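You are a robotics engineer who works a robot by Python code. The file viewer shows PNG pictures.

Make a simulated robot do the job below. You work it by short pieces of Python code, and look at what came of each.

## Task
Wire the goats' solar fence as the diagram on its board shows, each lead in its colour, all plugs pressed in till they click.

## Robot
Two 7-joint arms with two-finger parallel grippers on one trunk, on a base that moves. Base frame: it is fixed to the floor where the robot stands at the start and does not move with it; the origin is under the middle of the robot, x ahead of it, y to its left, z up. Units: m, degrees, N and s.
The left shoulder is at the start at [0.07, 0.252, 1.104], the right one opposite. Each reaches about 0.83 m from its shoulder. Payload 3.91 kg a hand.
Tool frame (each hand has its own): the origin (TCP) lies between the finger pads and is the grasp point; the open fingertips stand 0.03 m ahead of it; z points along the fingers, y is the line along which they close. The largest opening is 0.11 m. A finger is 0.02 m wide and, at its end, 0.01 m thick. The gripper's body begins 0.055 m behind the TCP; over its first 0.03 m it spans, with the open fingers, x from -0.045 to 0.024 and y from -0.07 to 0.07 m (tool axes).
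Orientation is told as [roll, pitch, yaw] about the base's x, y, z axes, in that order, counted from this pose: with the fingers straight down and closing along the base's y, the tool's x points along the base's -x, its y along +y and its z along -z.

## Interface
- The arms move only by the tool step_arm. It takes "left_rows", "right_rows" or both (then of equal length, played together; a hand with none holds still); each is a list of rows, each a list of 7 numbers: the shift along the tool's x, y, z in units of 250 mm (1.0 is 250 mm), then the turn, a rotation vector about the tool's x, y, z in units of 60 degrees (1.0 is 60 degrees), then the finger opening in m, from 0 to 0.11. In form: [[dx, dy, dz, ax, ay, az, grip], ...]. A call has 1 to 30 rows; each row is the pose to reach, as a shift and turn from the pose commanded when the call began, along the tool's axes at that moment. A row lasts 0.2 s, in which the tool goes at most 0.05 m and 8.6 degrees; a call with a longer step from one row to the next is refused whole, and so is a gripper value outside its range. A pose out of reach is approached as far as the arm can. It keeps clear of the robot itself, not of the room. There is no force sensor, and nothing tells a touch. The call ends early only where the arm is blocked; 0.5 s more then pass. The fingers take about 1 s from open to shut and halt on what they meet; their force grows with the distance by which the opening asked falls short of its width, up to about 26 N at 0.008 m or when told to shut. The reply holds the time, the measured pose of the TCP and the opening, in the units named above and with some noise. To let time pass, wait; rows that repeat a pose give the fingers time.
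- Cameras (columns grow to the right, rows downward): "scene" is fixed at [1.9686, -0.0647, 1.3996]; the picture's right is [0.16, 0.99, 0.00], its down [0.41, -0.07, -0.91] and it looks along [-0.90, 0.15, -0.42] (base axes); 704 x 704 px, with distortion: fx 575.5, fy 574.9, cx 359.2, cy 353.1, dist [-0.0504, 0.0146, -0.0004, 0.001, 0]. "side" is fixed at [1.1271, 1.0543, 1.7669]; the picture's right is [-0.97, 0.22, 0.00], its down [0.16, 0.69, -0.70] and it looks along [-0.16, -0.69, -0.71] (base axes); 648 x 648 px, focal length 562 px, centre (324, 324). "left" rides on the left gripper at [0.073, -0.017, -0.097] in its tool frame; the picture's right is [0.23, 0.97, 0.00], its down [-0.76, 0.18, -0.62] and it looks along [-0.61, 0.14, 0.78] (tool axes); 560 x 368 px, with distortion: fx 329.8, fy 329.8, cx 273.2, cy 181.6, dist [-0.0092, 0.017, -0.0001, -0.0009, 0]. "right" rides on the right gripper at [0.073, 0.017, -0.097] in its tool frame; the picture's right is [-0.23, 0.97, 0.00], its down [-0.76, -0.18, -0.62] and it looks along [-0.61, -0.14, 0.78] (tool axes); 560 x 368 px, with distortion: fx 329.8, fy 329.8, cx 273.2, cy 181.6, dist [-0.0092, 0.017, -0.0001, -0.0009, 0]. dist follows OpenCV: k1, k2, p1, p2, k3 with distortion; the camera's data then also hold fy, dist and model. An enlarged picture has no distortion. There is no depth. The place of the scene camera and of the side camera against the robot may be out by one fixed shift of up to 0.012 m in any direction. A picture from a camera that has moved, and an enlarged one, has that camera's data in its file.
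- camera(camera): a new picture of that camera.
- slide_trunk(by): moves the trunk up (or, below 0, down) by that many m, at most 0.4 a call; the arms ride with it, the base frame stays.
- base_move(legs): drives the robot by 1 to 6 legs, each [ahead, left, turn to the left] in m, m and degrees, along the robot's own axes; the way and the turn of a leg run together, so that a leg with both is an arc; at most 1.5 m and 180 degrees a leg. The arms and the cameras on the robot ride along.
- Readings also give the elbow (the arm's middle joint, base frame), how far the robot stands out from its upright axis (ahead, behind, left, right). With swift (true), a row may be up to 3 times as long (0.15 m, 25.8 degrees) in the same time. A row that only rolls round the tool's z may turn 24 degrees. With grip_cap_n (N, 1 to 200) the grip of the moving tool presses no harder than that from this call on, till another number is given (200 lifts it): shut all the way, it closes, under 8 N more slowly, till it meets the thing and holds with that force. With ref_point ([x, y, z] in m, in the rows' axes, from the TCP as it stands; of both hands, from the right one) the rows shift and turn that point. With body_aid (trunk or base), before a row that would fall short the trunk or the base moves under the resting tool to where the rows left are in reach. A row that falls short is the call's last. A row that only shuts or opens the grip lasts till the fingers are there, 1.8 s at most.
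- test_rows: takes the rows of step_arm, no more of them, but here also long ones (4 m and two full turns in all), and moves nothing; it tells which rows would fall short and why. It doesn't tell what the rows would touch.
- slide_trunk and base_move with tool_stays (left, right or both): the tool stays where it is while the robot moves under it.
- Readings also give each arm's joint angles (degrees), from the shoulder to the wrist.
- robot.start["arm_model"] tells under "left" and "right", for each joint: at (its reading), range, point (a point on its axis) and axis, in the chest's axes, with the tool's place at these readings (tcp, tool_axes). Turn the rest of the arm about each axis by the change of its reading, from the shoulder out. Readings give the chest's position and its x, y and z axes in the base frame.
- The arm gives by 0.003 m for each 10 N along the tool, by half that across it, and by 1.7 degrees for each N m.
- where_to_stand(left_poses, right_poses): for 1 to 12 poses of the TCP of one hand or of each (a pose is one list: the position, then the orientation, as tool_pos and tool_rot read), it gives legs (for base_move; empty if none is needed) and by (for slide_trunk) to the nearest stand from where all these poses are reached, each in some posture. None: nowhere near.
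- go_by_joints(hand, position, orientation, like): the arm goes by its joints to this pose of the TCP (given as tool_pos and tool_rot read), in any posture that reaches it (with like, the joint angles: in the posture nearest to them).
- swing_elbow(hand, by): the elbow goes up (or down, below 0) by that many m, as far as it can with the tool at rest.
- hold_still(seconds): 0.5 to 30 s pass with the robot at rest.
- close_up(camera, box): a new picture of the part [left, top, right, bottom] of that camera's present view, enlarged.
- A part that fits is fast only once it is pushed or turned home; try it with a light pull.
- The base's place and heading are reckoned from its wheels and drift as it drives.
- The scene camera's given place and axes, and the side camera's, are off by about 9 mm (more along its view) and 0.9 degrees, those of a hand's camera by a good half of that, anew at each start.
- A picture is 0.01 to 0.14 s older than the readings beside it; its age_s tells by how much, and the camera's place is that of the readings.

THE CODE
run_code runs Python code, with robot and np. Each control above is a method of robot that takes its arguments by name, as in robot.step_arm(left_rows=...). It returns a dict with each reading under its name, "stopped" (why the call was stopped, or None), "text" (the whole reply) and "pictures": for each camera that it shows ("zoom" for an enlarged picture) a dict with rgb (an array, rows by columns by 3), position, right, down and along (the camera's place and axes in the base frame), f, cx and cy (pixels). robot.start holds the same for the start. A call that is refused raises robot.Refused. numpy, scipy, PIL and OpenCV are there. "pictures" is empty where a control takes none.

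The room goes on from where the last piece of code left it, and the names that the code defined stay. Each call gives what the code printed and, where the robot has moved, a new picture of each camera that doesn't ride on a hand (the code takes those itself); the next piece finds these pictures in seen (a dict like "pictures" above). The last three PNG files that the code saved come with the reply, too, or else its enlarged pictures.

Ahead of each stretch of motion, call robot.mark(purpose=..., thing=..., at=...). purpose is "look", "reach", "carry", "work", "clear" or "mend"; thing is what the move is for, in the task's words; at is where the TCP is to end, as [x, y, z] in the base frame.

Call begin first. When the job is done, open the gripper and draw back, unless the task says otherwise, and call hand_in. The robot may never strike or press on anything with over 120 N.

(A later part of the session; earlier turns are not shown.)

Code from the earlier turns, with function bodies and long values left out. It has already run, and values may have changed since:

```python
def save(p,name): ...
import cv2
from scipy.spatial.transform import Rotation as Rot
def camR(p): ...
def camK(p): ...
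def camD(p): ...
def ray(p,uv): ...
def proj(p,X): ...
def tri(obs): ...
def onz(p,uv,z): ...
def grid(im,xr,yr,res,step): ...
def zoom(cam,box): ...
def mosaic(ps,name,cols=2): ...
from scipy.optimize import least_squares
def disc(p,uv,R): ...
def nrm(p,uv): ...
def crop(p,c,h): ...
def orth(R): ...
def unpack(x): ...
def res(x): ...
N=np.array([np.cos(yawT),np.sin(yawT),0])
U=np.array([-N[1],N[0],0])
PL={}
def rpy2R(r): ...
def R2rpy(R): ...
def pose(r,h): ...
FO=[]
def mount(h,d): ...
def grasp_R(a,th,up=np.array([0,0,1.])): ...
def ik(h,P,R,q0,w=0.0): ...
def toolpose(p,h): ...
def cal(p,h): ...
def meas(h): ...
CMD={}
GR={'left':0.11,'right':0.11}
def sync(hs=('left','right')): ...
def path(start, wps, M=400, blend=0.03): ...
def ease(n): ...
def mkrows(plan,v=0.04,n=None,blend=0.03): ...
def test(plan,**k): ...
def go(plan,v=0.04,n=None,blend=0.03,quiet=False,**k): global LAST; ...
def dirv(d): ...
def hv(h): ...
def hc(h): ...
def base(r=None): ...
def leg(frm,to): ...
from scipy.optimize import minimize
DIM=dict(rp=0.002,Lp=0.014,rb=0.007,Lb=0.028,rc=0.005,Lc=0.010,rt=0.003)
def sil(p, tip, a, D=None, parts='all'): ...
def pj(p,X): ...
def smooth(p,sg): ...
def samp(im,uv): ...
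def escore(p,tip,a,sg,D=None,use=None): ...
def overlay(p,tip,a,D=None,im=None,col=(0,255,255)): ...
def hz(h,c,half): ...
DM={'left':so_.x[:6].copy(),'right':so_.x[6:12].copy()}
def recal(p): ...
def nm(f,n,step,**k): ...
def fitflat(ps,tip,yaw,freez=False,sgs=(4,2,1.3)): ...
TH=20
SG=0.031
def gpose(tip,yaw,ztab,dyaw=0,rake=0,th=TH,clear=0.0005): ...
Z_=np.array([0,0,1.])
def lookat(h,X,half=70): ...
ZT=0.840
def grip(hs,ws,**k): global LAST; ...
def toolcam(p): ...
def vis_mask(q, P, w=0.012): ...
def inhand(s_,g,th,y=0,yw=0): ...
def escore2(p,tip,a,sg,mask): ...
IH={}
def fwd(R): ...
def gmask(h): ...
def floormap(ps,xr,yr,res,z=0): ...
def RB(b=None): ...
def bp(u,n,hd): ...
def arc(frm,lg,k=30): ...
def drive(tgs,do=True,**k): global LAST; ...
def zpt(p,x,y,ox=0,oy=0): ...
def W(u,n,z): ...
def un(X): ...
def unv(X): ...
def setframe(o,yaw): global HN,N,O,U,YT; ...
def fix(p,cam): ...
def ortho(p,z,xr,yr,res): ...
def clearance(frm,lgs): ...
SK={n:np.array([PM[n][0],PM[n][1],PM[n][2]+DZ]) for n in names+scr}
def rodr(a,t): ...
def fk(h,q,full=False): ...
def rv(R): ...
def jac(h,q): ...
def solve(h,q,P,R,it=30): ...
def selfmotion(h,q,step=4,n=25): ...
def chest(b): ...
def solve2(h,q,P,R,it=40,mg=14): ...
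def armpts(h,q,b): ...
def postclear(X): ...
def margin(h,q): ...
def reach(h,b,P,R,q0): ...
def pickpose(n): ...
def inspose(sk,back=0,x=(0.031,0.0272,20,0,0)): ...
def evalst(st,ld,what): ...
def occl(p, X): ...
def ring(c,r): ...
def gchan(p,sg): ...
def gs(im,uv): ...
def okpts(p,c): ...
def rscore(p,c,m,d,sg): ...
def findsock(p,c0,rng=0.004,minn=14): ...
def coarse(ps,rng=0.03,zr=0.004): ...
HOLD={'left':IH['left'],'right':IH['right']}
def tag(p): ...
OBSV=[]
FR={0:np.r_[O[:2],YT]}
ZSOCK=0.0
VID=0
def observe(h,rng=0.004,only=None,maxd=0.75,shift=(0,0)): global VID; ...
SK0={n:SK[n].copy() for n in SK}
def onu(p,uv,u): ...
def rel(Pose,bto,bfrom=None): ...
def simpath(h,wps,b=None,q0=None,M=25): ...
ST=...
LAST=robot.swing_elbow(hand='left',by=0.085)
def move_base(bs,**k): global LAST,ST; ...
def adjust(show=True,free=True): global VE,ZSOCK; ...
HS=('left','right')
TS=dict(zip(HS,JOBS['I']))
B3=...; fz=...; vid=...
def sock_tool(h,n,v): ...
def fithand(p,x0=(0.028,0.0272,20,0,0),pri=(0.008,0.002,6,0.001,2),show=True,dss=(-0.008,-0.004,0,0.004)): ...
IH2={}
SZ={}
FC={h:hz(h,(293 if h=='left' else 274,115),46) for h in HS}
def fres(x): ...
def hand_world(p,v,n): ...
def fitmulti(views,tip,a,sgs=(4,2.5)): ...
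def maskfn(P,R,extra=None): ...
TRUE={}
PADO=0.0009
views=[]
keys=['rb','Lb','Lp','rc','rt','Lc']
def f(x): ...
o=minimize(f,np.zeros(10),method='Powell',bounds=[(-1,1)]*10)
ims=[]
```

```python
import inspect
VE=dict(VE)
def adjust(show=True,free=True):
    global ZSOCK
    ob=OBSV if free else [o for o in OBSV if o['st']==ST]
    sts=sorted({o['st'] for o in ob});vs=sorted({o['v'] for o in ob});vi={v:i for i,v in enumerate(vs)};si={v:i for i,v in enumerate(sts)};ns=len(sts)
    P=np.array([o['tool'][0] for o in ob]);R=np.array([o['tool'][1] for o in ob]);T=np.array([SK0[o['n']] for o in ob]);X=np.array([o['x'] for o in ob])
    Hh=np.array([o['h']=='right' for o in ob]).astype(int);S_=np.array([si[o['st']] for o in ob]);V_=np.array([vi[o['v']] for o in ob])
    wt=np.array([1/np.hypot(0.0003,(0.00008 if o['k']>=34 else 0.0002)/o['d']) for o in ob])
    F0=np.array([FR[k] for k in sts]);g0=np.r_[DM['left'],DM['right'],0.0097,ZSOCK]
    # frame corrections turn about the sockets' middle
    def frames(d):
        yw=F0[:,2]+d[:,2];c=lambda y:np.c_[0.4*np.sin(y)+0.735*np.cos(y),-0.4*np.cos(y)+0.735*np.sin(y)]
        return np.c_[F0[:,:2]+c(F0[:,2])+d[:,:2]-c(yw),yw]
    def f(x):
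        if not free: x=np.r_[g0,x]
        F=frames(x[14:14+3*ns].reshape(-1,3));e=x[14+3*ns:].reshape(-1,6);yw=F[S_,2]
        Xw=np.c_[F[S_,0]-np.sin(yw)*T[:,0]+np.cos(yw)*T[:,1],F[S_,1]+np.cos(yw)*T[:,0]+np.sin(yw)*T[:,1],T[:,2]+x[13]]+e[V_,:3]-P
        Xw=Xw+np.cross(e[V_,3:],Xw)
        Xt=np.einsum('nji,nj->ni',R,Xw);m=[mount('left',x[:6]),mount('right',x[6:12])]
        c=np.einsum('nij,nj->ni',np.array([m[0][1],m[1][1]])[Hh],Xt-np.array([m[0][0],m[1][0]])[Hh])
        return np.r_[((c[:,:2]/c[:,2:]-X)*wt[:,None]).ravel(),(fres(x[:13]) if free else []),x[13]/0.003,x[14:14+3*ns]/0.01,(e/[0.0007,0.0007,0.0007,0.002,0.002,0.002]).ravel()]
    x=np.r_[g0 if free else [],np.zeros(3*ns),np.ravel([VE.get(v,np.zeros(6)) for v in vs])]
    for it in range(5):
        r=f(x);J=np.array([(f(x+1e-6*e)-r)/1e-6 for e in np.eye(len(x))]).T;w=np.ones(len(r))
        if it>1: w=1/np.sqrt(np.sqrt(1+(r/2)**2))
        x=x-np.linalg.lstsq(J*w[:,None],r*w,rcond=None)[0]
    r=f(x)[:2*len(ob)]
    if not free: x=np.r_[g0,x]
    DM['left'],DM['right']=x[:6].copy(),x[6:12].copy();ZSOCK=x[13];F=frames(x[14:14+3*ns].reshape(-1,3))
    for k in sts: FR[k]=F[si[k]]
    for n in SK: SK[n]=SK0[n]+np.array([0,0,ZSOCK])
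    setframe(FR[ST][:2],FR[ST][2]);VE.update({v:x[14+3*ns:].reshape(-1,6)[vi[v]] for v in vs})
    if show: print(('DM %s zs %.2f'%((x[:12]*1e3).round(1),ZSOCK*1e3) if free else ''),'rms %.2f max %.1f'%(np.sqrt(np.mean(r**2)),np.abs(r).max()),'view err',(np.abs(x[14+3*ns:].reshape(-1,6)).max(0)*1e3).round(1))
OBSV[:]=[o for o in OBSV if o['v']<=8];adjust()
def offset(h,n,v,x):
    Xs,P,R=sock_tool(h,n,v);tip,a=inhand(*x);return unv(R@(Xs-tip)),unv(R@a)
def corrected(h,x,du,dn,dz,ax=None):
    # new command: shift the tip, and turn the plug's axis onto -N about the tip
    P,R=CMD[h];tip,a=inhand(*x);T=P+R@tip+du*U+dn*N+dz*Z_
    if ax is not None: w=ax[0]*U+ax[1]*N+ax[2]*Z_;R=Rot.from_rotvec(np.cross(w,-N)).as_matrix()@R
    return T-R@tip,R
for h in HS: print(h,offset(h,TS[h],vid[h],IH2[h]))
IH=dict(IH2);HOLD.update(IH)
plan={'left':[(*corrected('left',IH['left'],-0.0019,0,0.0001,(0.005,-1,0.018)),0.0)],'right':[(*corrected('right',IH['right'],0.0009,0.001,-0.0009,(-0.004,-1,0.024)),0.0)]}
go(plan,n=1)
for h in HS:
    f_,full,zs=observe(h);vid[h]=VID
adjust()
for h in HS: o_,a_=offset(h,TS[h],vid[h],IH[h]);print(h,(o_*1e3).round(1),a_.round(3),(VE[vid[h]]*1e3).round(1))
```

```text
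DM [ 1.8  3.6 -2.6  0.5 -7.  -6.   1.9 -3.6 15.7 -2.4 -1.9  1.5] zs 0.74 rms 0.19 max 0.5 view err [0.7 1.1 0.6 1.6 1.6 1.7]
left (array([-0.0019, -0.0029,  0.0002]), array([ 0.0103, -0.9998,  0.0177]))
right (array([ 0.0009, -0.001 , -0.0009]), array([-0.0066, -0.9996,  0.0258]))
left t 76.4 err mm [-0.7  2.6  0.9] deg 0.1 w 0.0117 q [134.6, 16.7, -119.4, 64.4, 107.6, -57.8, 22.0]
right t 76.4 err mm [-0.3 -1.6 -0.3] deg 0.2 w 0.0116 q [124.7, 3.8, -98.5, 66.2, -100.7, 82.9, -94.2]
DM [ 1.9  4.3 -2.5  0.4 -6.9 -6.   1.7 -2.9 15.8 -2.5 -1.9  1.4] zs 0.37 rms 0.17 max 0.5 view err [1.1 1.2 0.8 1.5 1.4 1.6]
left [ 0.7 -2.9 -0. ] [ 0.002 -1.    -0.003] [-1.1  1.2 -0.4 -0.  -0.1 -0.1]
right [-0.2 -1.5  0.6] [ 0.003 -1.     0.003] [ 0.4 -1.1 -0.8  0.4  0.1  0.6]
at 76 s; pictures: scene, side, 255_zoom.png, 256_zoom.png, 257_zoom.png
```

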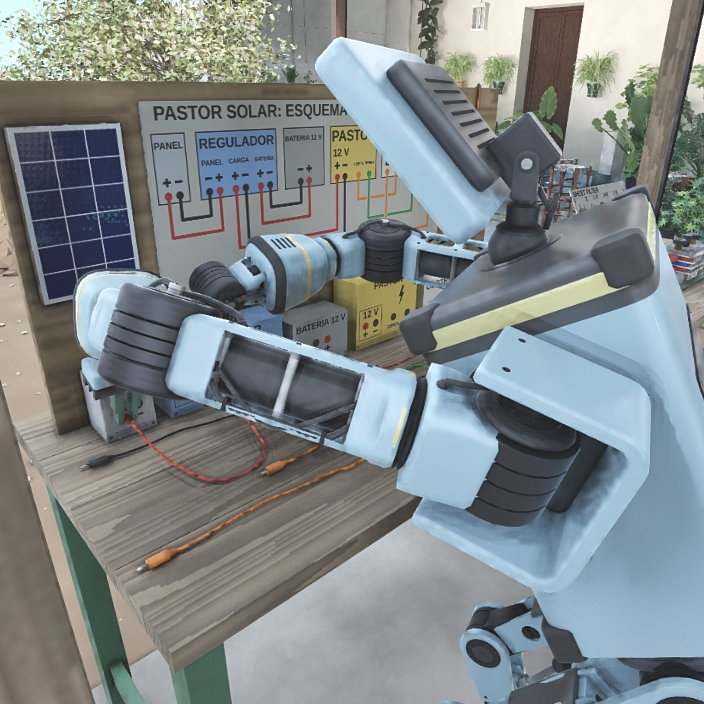

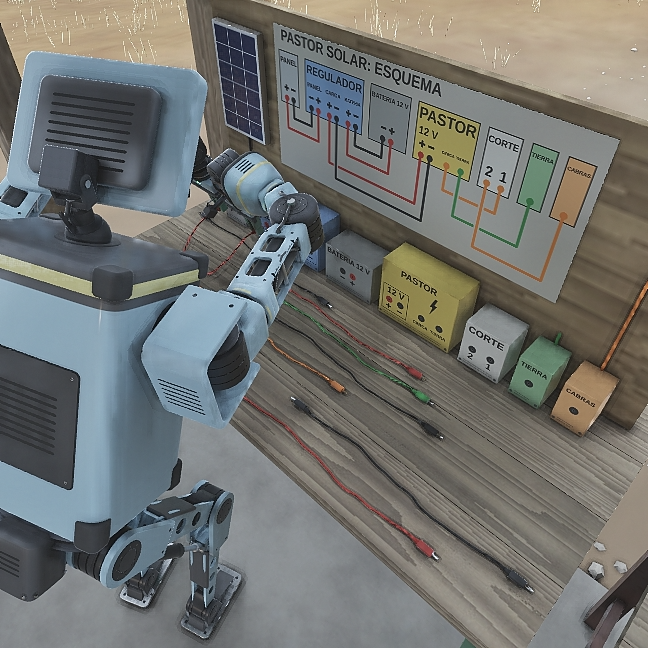

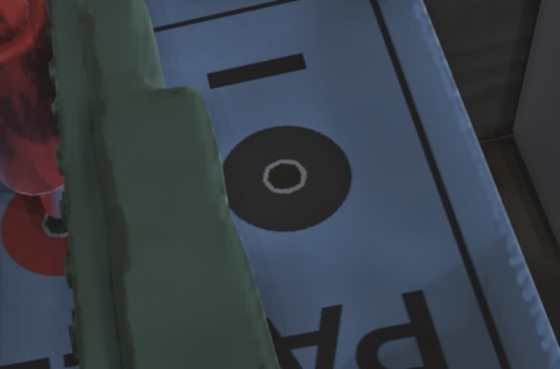

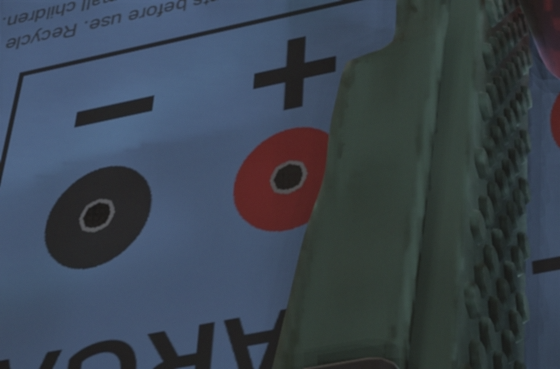

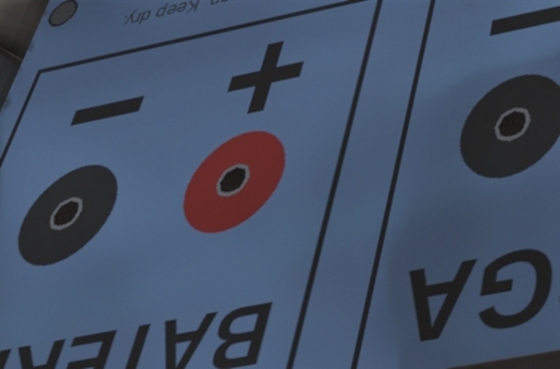

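```python
def rows_to(h,poses):
    P0,R0=CMD[h];return [[float(c) for c in np.r_[R0.T@(p-P0)/0.25,np.degrees(rv(R0.T@r))/60,g]] for p,r,g in poses]
def play(seq,**k):
    global LAST
    n=max(len(v) for v in seq.values());seq={h:v+[v[-1]]*(n-len(v)) for h,v in seq.items()}
    LAST=robot.step_arm(**{h+'_rows':rows_to(h,v) for h,v in seq.items()},**k)
    for h,v in seq.items(): CMD[h]=(v[-1][0],v[-1][1]);GR[h]=v[-1][2]
    if LAST['stopped']: print('STOPPED',LAST['stopped'])
    return LAST
def state(h,n,refit=True):
    f_,full,zs=observe(h,0.006,maxd=0.3);v=VID
    if not f_: print('no sockets seen');return None
    adjust(False,False);p=tag(hz(h,(278,150),80));x=IH[h]
    if refit: x,im=fithand(p,IH[h],(0.004,0.0007,2.5,0.0003,0.7),dss=(0,),show=False)
    else: im=np.array(p['rgb'])
    o_,a_=offset(h,n,v,x);print(h,n,'off',(o_*1e3).round(1),'gap %.1f'%((DIM['Lp']-o_[1])*1e3),'axis',a_[[0,2]].round(3),'inhand',(x*[1e3,1e3,1,1e3,1]).round(1),'socks',len(f_),'w',LAST[h+'_grip_width'])
    return dict(off=o_,ax=a_,x=x,im=im,v=v,gap=DIM['Lp']-o_[1])
h='right';P,R=CMD[h];P1=P-0.0001*U+0.0004*Z_
robot.mark(purpose='work',thing='red plug into REGULADOR PANEL +',at=[float(c) for c in P1-N*0.015])
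play({h:[(P1-N*d,R,0.0) for d in(0.0015,0.005,0.009,0.013,0.016,0.018)]})
r=state(h,TS[h]);p=fz('side',W(*SK[TS[h]])+N*0.02,22)
mosaic([r['im'],p],'a.png')
```

```text
right RP+ off [ 0.2  9.5 -0.2] gap 3.9 axis [-0.001 -0.006] inhand [30.5 27.7 18.2 -0.1  0.4] socks 6 w 0.0116
at 78 s; pictures: scene, side, a.png
```

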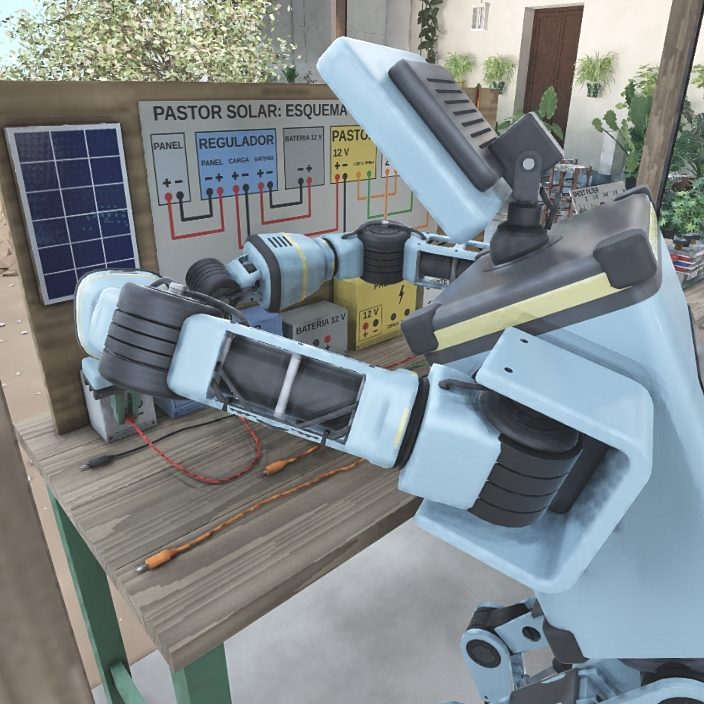

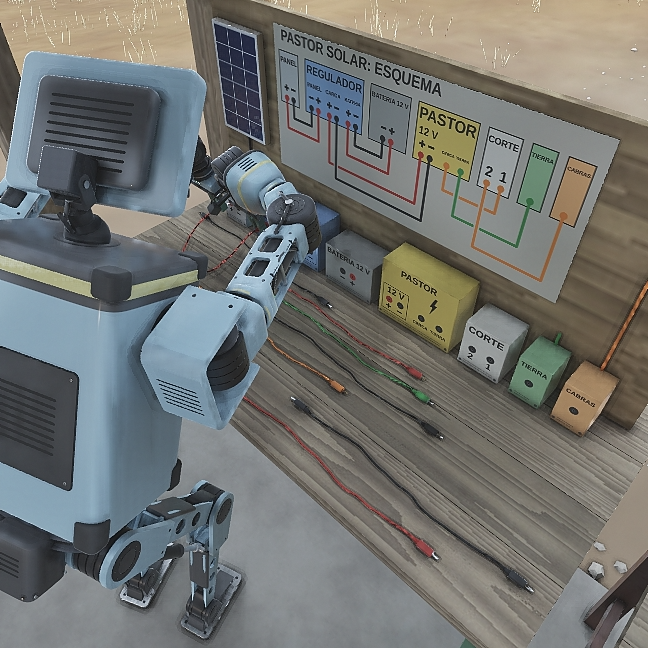

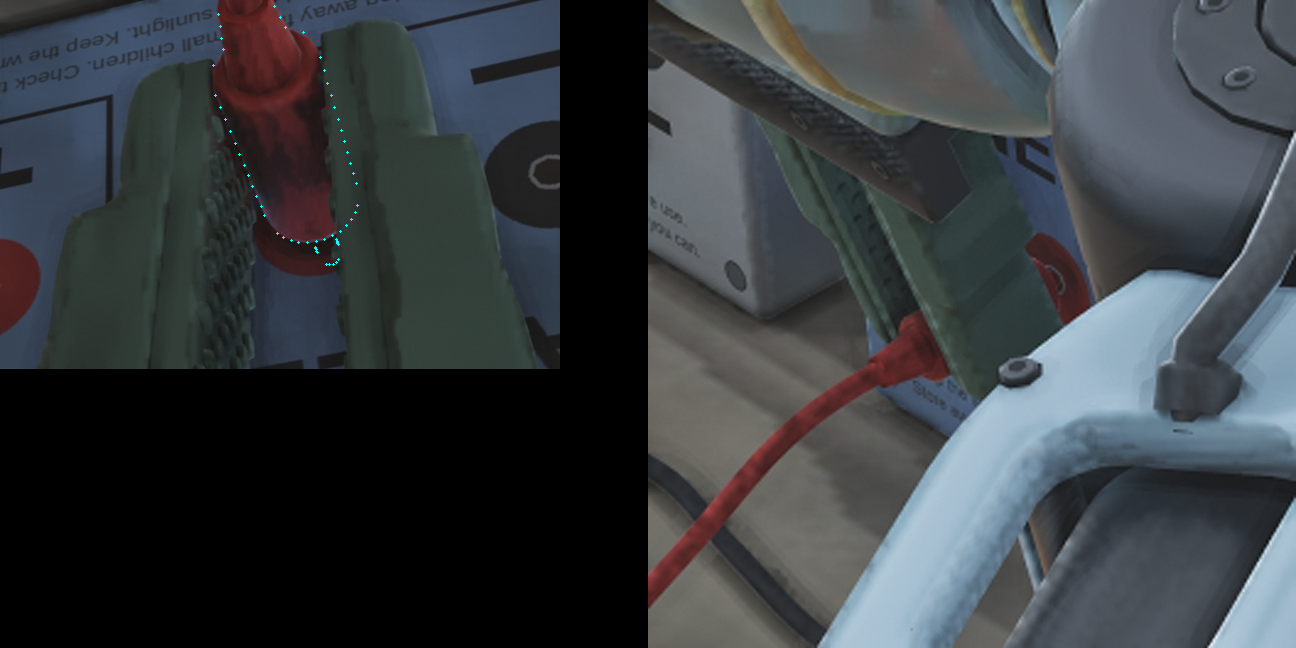

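```python
def chestinfo(): 
    cp,cr=chest(base());print('chest',(unv(np.array(LAST['chest position'])-cp)*1e3).round(1),'base',un(np.r_[base()[:2],0]).round(4),'give',{h:(unv(meas(h)[0]-CMD[h][0])*1e3).round(1).tolist() for h in HS})
chestinfo()
P,R=CMD[h];play({h:[(P-N*d,R,0.0) for d in(0.0025,0.005)]})
r=state(h,TS[h]);chestinfo();p=fz('side',W(*SK[TS[h]])+N*0.02,22)
mosaic([r['im'],p],'a.png')
```

```text
chest [-2.5  0.4 -2.2] base [-0.4869  1.3649  0.    ] give {'left': [2.3, 2.2, 2.9], 'right': [-1.3, 7.0, 1.4]}
right RP+ off [-0.2 12.8  0.8] gap 0.6 axis [ 0.009 -0.039] inhand [29.8 27.6 20.1 -0.2 -0.3] socks 5 w 0.0116
chest [-2.3  1.  -2.2] base [-0.487  1.365  0.   ] give {'left': [2.4, 2.7, 3.2], 'right': [-0.9, 6.1, 1.5]}
at 78 s; pictures: scene, side, a.png
```

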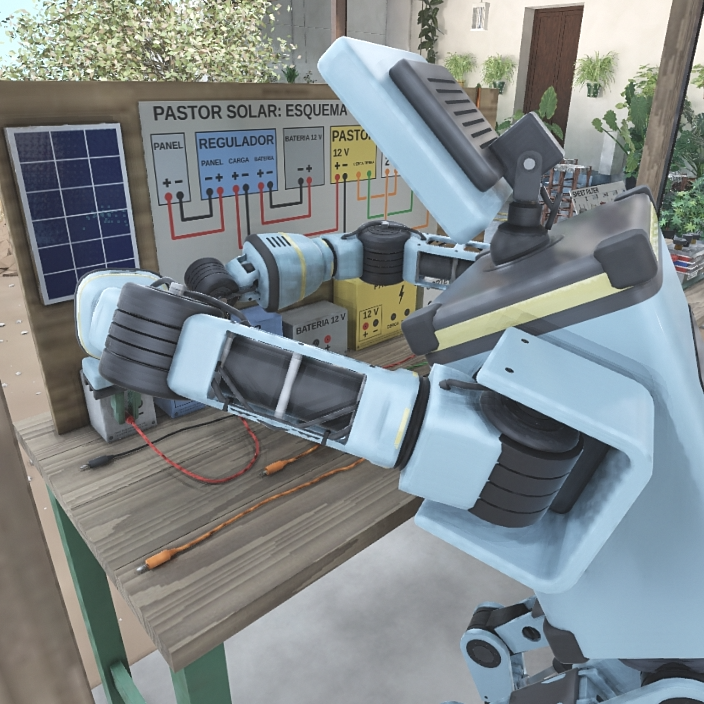

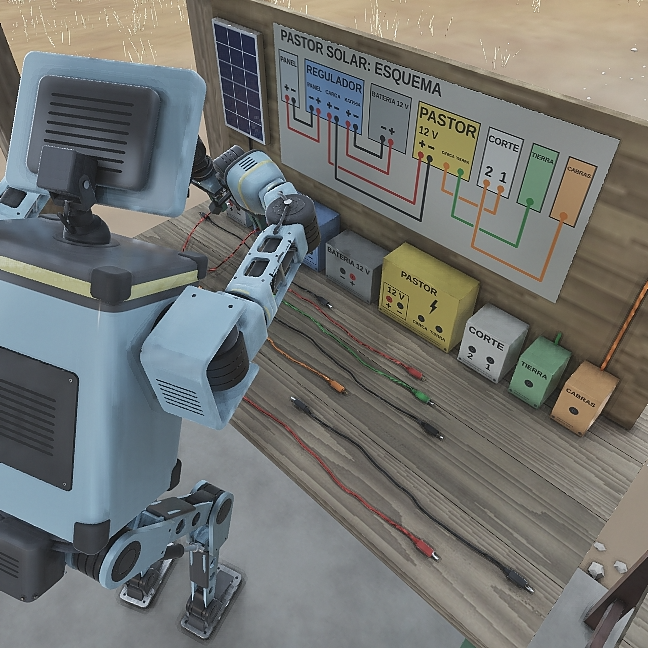

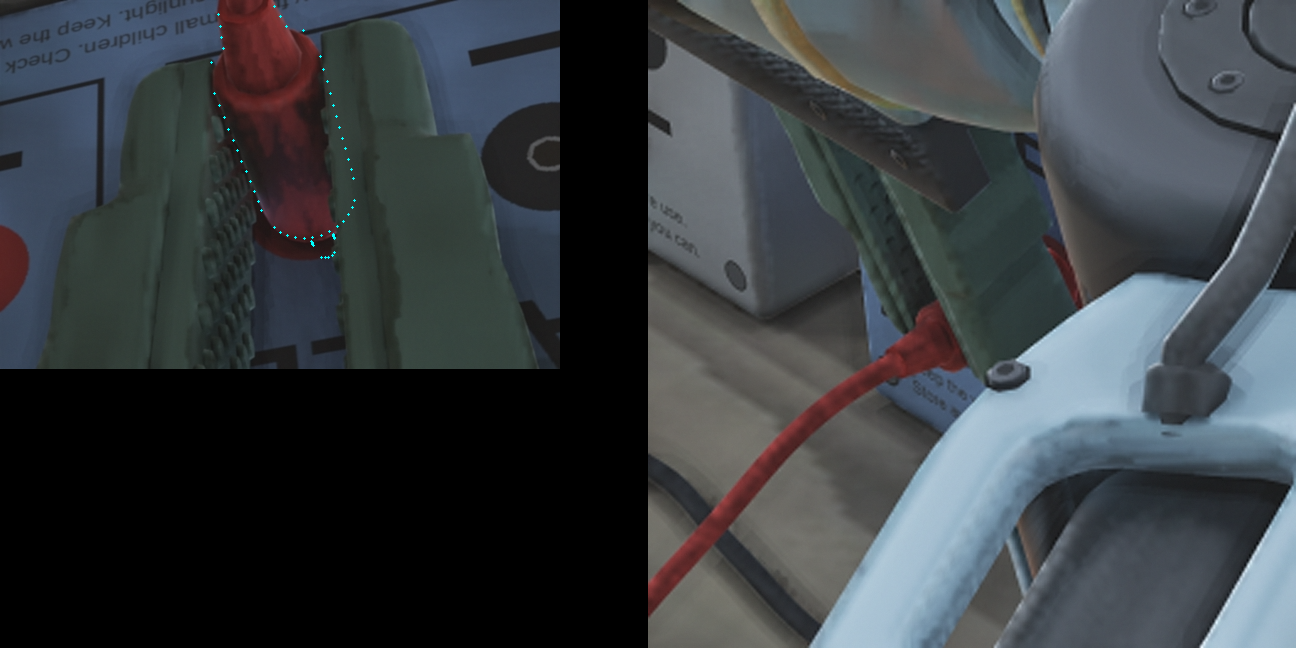

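```python
P,R=CMD[h];play({h:[(P-N*0.002-Z_*0.001,R,0.0)]*2})
r=state(h,TS[h]);chestinfo();i1=r['im']
P,R=CMD[h];play({h:[(P+N*d+Z_*0.001*min(1,d/0.008),R,0.0) for d in(0.005,0.010,0.0125)]})
r=state(h,TS[h]);chestinfo();p=fz('side',W(*SK[TS[h]])+N*0.02,22)
mosaic([np.r_[i1,r['im']],p],'a.png')
```

```text
right RP+ off [-0.1 13.1 -0. ] gap 0.3 axis [ 0.008 -0.016] inhand [30.1 27.6 18.4 -0.2 -0.1] socks 6 w 0.0116
chest [-1.4  0.7 -1.8] base [-0.4868  1.3648  0.    ] give {'left': [2.4, 2.9, 3.4], 'right': [-1.1, 9.6, 1.4]}
right RP+ off [-0.3 13.3  0.4] gap 0.1 axis [ 0.014 -0.013] inhand [30.2 27.5 19.6 -0.1 -0.4] socks 5 w 0.0116
chest [-3.1 -1.3 -2.2] base [-0.487   1.3646  0.    ] give {'left': [1.7, 1.3, 1.2], 'right': [-0.6, -4.4, 0.5]}
at 80 s; pictures: scene, side, a.png
```

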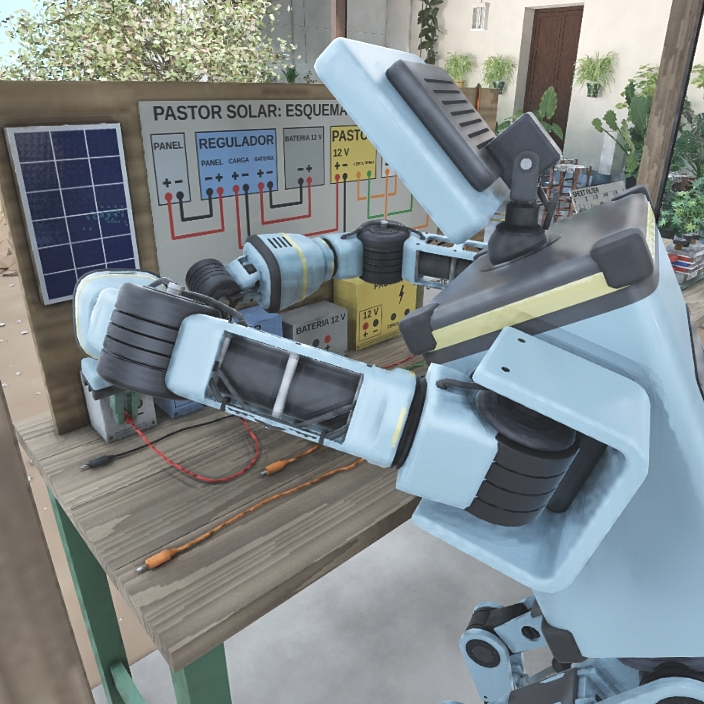

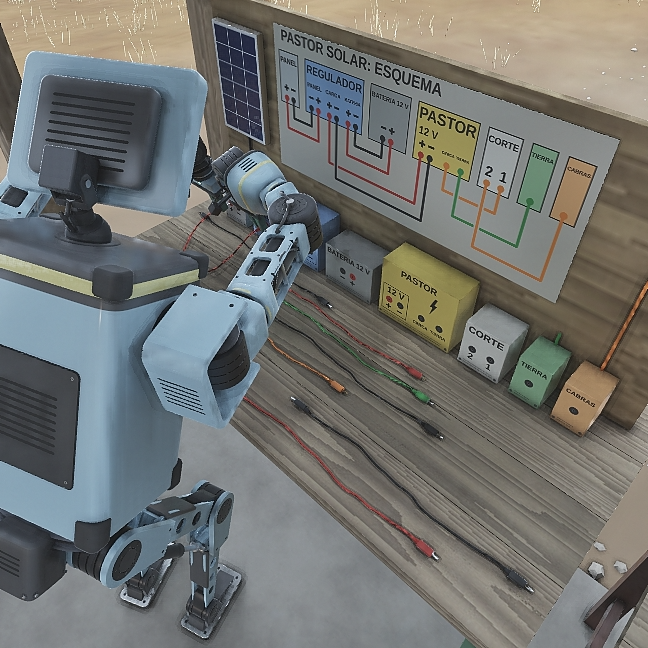

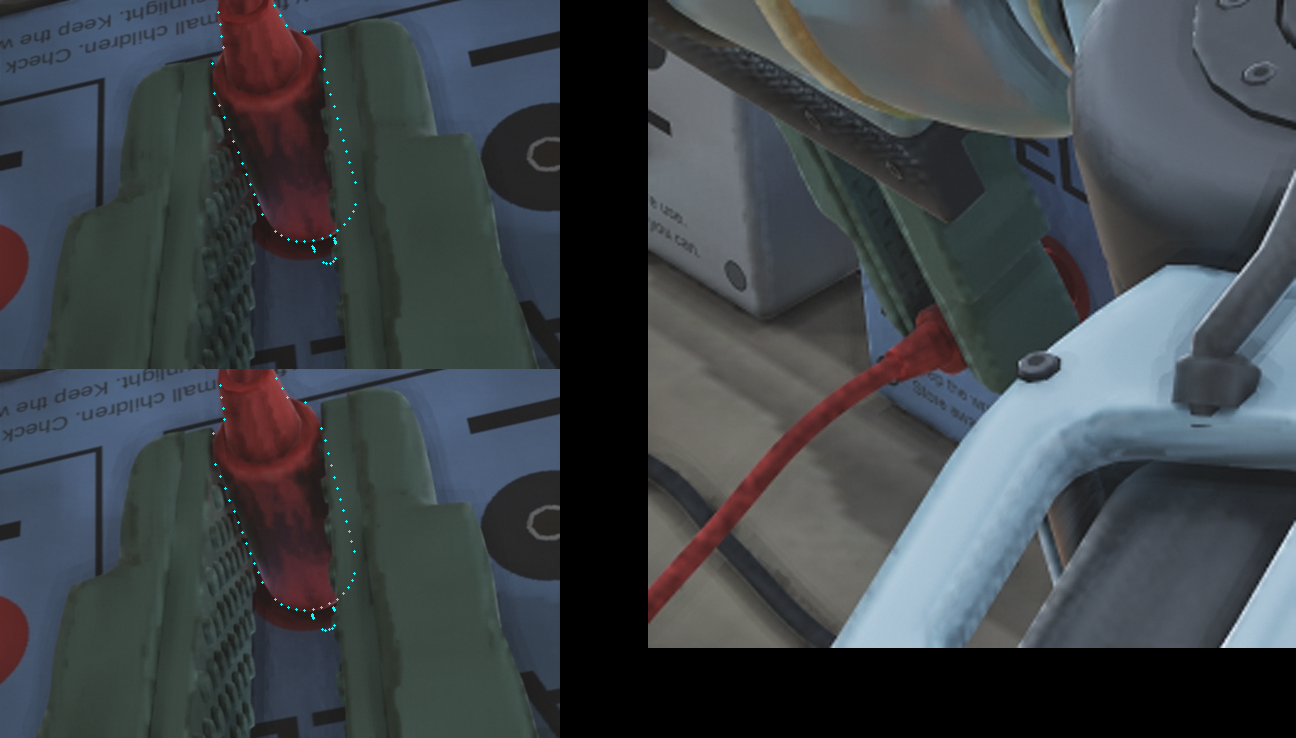

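```python
def seq(h,wps,v=0.04,n=None,blend=0.03,start=None):
    st=start or (CMD[h][0],CMD[h][1],GR[h]);P,R,G,L=path(st,wps,blend=blend)
    if n is None:
        n=1
        while L*ease(n)[1]>v:n+=1
    out=[]
    for f in ease(n)[0]:
        x=f*(len(P)-1);i=min(int(x),len(P)-2);a=x-i
        out.append((P[i]*(1-a)+P[i+1]*a,(R[i]*Rot.from_rotvec(a*(R[i].inv()*R[i+1]).as_rotvec())).as_matrix(),float(np.clip(G[i]*(1-a)+G[i+1]*a,0,0.11))))
    return out
def tst(sq):
    n=max(len(v) for v in sq.values());r=robot.test_rows(**{h+'_rows':rows_to(h,v+[v[-1]]*(n-len(v))) for h,v in sq.items()})
    ok='every row is in reach' in r['text']
    if not ok: print(r['text'])
    return ok
WOPEN=0.022
def release(h,back=0.003):
    P,R=CMD[h];P=P-N*back;play({h:[(P,R,0.0),(P,R,WOPEN),(P,R,WOPEN)]});HOLD[h]=None
def away(h):
    P,R=CMD[h];return [(P-R[:,2]*0.035+N*0.003,R,WOPEN),(P-R[:,2]*0.06+N*0.04,R,WOPEN)]
def hover(n,w=0.026,dz=0.035,**k):
    a,b=PL[n];d=W(*a)-W(*b);P,R=gpose(W(a[0],a[1],0.8465),np.degrees(np.arctan2(d[1],d[0])),ZT,**k);return (P+Z_*dz,R,w)
robot.mark(purpose='clear',thing='red plug in REGULADOR PANEL +',at=[float(c) for c in CMD['right'][0]+Z_*0.05])
release('right');print(LAST['right_grip_width'])
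hv_=hover('Ar');wps=away('right')+[(hv_[0]+Z_*0.03+N*0.015-U*0.03,grasp_R(U*0.95-N*0.3,20),0.026),hv_]
print(simpath('right',wps));sq={'right':seq('right',wps,0.04,blend=0.02)};print(len(sq['right']))
if tst(sq):
    robot.mark(purpose='reach',thing='black lead, right plug',at=[float(c) for c in hv_[0]])
    play(sq);print(LAST['right_joint angles'])
    r=state('left','PAN+');chestinfo()
    mosaic([r['im'],hc('right'),fz('side',W(*SK['RP+'])+N*0.02,22),fz('scene',W(*SK['RP+'])+N*0.02,30)],'a.png')
```

```text
0.0218
(array([ 127.2003,   37.597 , -103.4954,   97.9738,  -87.8886,  100.2846,   -7.9506]), 0.362, (14, 6))
18
[126.8, 38.2, -102.0, 98.6, -88.5, 101.4, -7.7]
left PAN+ off [ 0.8 -2.8 -0. ] gap 16.2 axis [ 0.003 -0.006] inhand [26.8 27.5 18.3 -0.1 -0.2] socks 2 w 0.0117
chest [-3.1 -2.1 -3.1] base [-0.4869  1.3649  0.    ] give {'left': [2.4, 0.3, 0.2], 'right': [-1.4, -0.5, -1.4]}
at 85 s; pictures: scene, side, a.png
```

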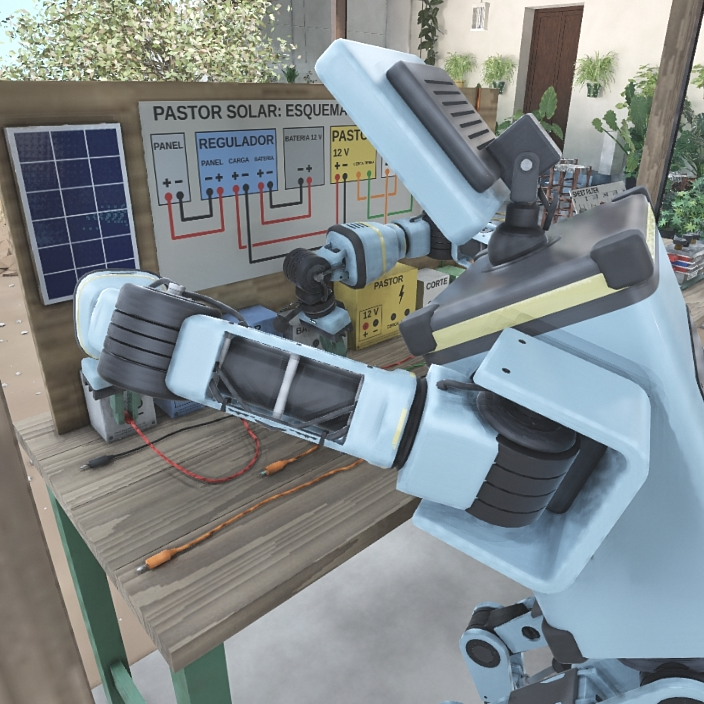

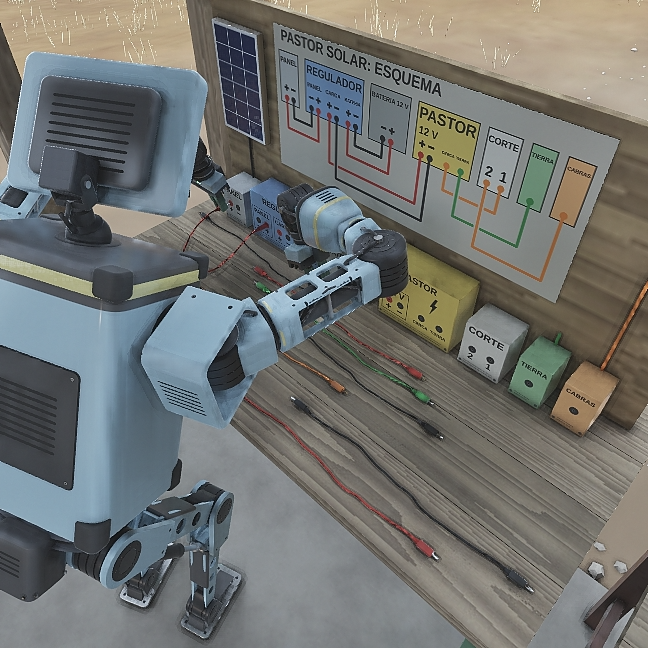

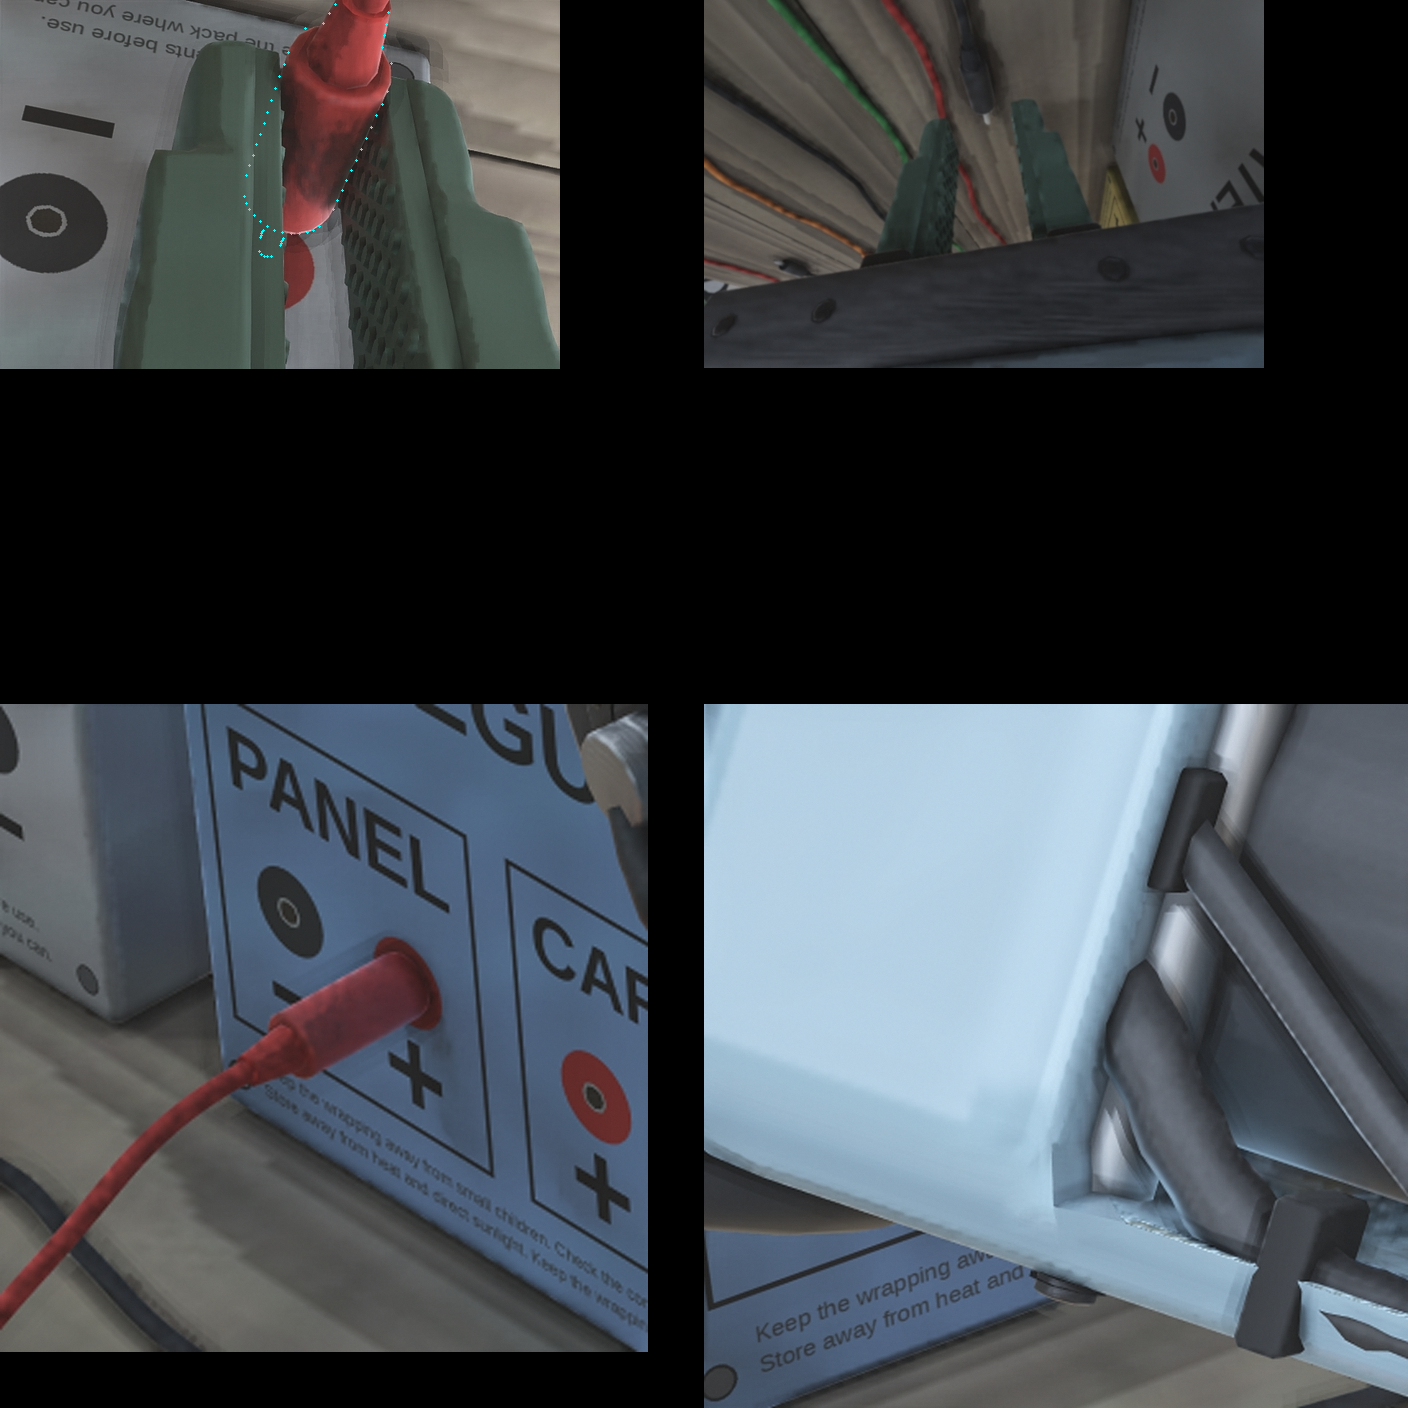

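```python
OVER=0.009;PULL=0.003
LAB={'PAN+':'PANEL +','PAN-':'PANEL -','RP-':'REGULADOR PANEL -','RP+':'REGULADOR PANEL +','C+':'REGULADOR CARGA +','C-':'REGULADOR CARGA -','RB+':'REGULADOR BATERIA +','RB-':'REGULADOR BATERIA -','B-':'BATERIA -','B+':'BATERIA +','P+':'PASTOR 12 V +','P-':'PASTOR 12 V -','CERCA':'PASTOR CERCA','PT':'PASTOR TIERRA','K2':'CORTE 2','K1':'CORTE 1','T':'TIERRA','CAB':'CABRAS'}
HOME={}
def pushseq(h,st):
    o_,a_=st['off'],st['ax'];ax=a_ if np.hypot(a_[0],a_[2])>0.012 else None
    P,R=corrected(h,st['x'],o_[0],0,o_[2],ax);d0=-o_[1];home=P-N*(d0+DIM['Lp']);HOME[h]=(home,R)
    lead=[d0*0.3,max(d0-0.0012,d0*0.6)] if (np.hypot(o_[0],o_[2])>0.001 or d0>0.004) else [d0*0.5]
    out=[(P-N*d,R,0.0) for d in lead+[d0+0.002,d0+0.007,d0+0.012]]
    return out+[(home-N*OVER*f-Z_*0.001*f,R,0.0) for f in(0.35,0.75,1.0)]
def insert(hs,sts,col):
    robot.mark(purpose='work',thing=' and '.join('%s plug into %s'%(col,LAB[TS[h]]) for h in hs),at=[float(c) for c in CMD[hs[0]][0]-N*0.017])
    sq={h:pushseq(h,sts[h]) for h in hs};n=max(len(v) for v in sq.values());play({h:[v[0]]*(n-len(v))+v for h,v in sq.items()})
    res={h:state(h,TS[h]) for h in hs}
    if any(res[h] is None or res[h]['gap']>0.0013 for h in hs): chestinfo();print('NOT HOME');return False,res
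    play({h:[(HOME[h][0]-N*OVER*0.4-Z_*0.0004,HOME[h][1],0.0),(HOME[h][0]+N*0.0005,HOME[h][1],0.0),(HOME[h][0]+N*PULL,HOME[h][1],0.0)] for h in hs})
    res={h:state(h,TS[h]) for h in hs};chestinfo()
    return all(res[h] is not None and res[h]['gap']<0.0013 for h in hs),res
ok,res=insert(['left'],{'left':r},'red');print(ok)
mosaic([res['left']['im'],fz('side',W(*SK['PAN+'])+N*0.02,22)],'a.png')
```

```text
left PAN+ off [ 0.1 13.3  0.1] gap 0.1 axis [ 0.002 -0.026] inhand [26.8 27.5 18.6 -0.1 -0.1] socks 2 w 0.0117
left PAN+ off [ 0.  13.4  0. ] gap -0.0 axis [0.006 0.007] inhand [26.8 27.5 18.3 -0.1 -0.2] socks 2 w 0.0117
chest [-1.9 -1.5 -3. ] base [-0.487   1.3645  0.    ] give {'left': [1.6, -0.6, -0.2], 'right': [-2.7, -1.6, -2.3]}
True
at 87 s; pictures: scene, side, a.png
```

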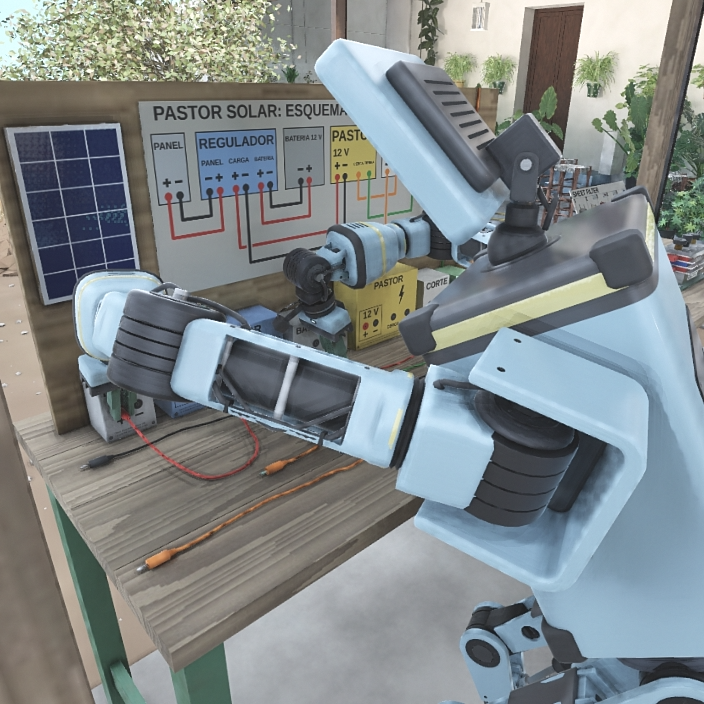

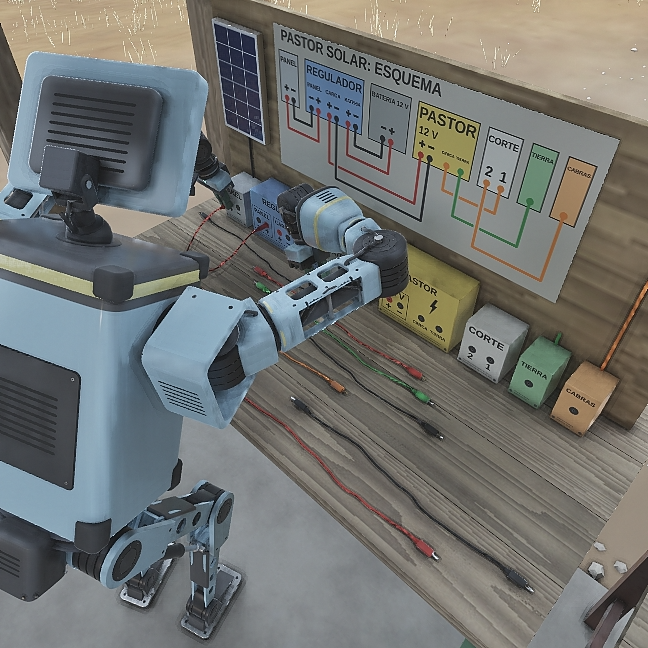

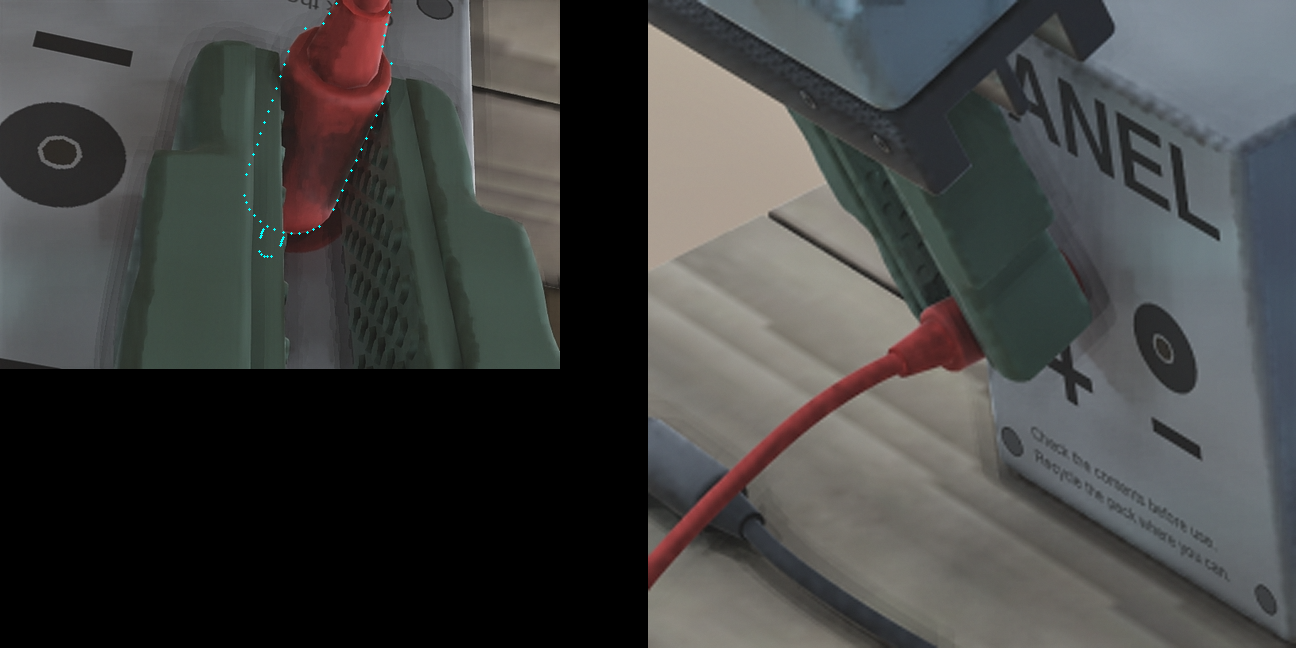

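```python
ZT=0.8402;ZP_=ZT+DIM['rb']
def gpose(tip,yaw,ztab,dyaw=0,rake=0,th=TH,clear=0.0,sg=SG):
    a=dirv(yaw);G=np.array(tip)-a*sg;R=grasp_R(dirv(yaw+dyaw),th);t=np.radians(th)
    zt=ztab+clear+0.03*np.cos(t)+0.0095*np.sin(t);G[2]=ztab+DIM['rb'];g=(zt-G[2])/np.cos(t)
    P=G-R[:,2]*g
    if rake: y=R[:,1]*np.sign(R[:,1]@N);P=P+y*rake
    return P,R
OPT={'Al':dict(dyaw=-8,rake=0.011,sg=0.032)};WID={'Al':0.046}
def hover(n,dz=0.035):
    a,b=PL[n];d=W(*a)-W(*b);P,R=gpose(W(a[0],a[1],ZP_),np.degrees(np.arctan2(d[1],d[0])),ZT,**OPT.get(n,{}));return (P+Z_*dz,R,WID.get(n,0.026))
hv_=hover('Al');print(un(hv_[0]),unv(fwd(hv_[1])))
robot.mark(purpose='clear',thing='red plug in PANEL +',at=[float(c) for c in CMD['left'][0]+Z_*0.05])
release('left',0.002)
wps=away('left')+[(W(-0.90,0.82,0.945),grasp_R(-U*0.85-N*0.5,20),0.04),hv_]
print(simpath('left',wps));sq={'left':seq('left',wps,0.04,blend=0.02)};print(len(sq['left']))
def seeplug(h,n):
    a,b=PL[n];d=W(*a)-W(*b);y0=np.degrees(np.arctan2(d[1],d[0]));t0=W(a[0],a[1],ZP_)
    full=hc(h);p=hz(h,proj(full,t0-dirv(y0)*0.027)[0],80)
    t,y,sc=fitflat([p],t0,y0,False,sgs=(9,5,2.5,1.5));t2,y2,sc2=fitflat([p],t,y,True,sgs=(2.5,1.5))
    print(h,n,'vs map',(unv(t-t0)*1e3).round(1),'yaw %.1f'%(y-y0),'free z %.1f'%((t2[2]-ZP_)*1e3),'score %.2f %.2f'%(sc,sc2))
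    w=0.35 if abs(t2[2]-ZP_)<0.004 else 0
    return dict(t=t+(t2-t)*w,y=y,p=p,im=overlay(p,t,dirv(y)),full=full,sc=sc,d=np.linalg.norm(t-t0),dy=y-y0)
if tst(sq):
    robot.mark(purpose='reach',thing='black lead, left plug',at=[float(c) for c in hv_[0]])
    play(sq);print(LAST['left_joint angles'],un(LAST['left_elbow']))
    SP={h:seeplug(h,'A'+h[0]) for h in HS}
    mosaic([SP[h]['im'] for h in HS]+[SP['left']['full'],cv2.resize(np.array(fz('side',W(-0.89,0.76,0.92),36)['rgb']),(368,368))],'a.png')
```

```text
[-0.9095  0.7984  0.9066] [-0.9814 -0.1921  0.    ]
(array([ 136.0629,    8.0057, -132.7058,   56.1593,  107.1927,  -70.8667,   99.1088]), 0.053, (14, 3))
16
[132.6, 10.4, -123.9, 56.4, 98.9, -75.5, 100.5] [-0.8998  1.0989  1.1609]
left Al vs map [ 0.5 -1.4  0. ] yaw 0.1 free z -3.0 score 3.17 3.26
right Ar vs map [-0.9  0.6  0. ] yaw 0.3 free z 8.5 score 2.73 2.96
at 92 s; pictures: scene, side, a.png
```

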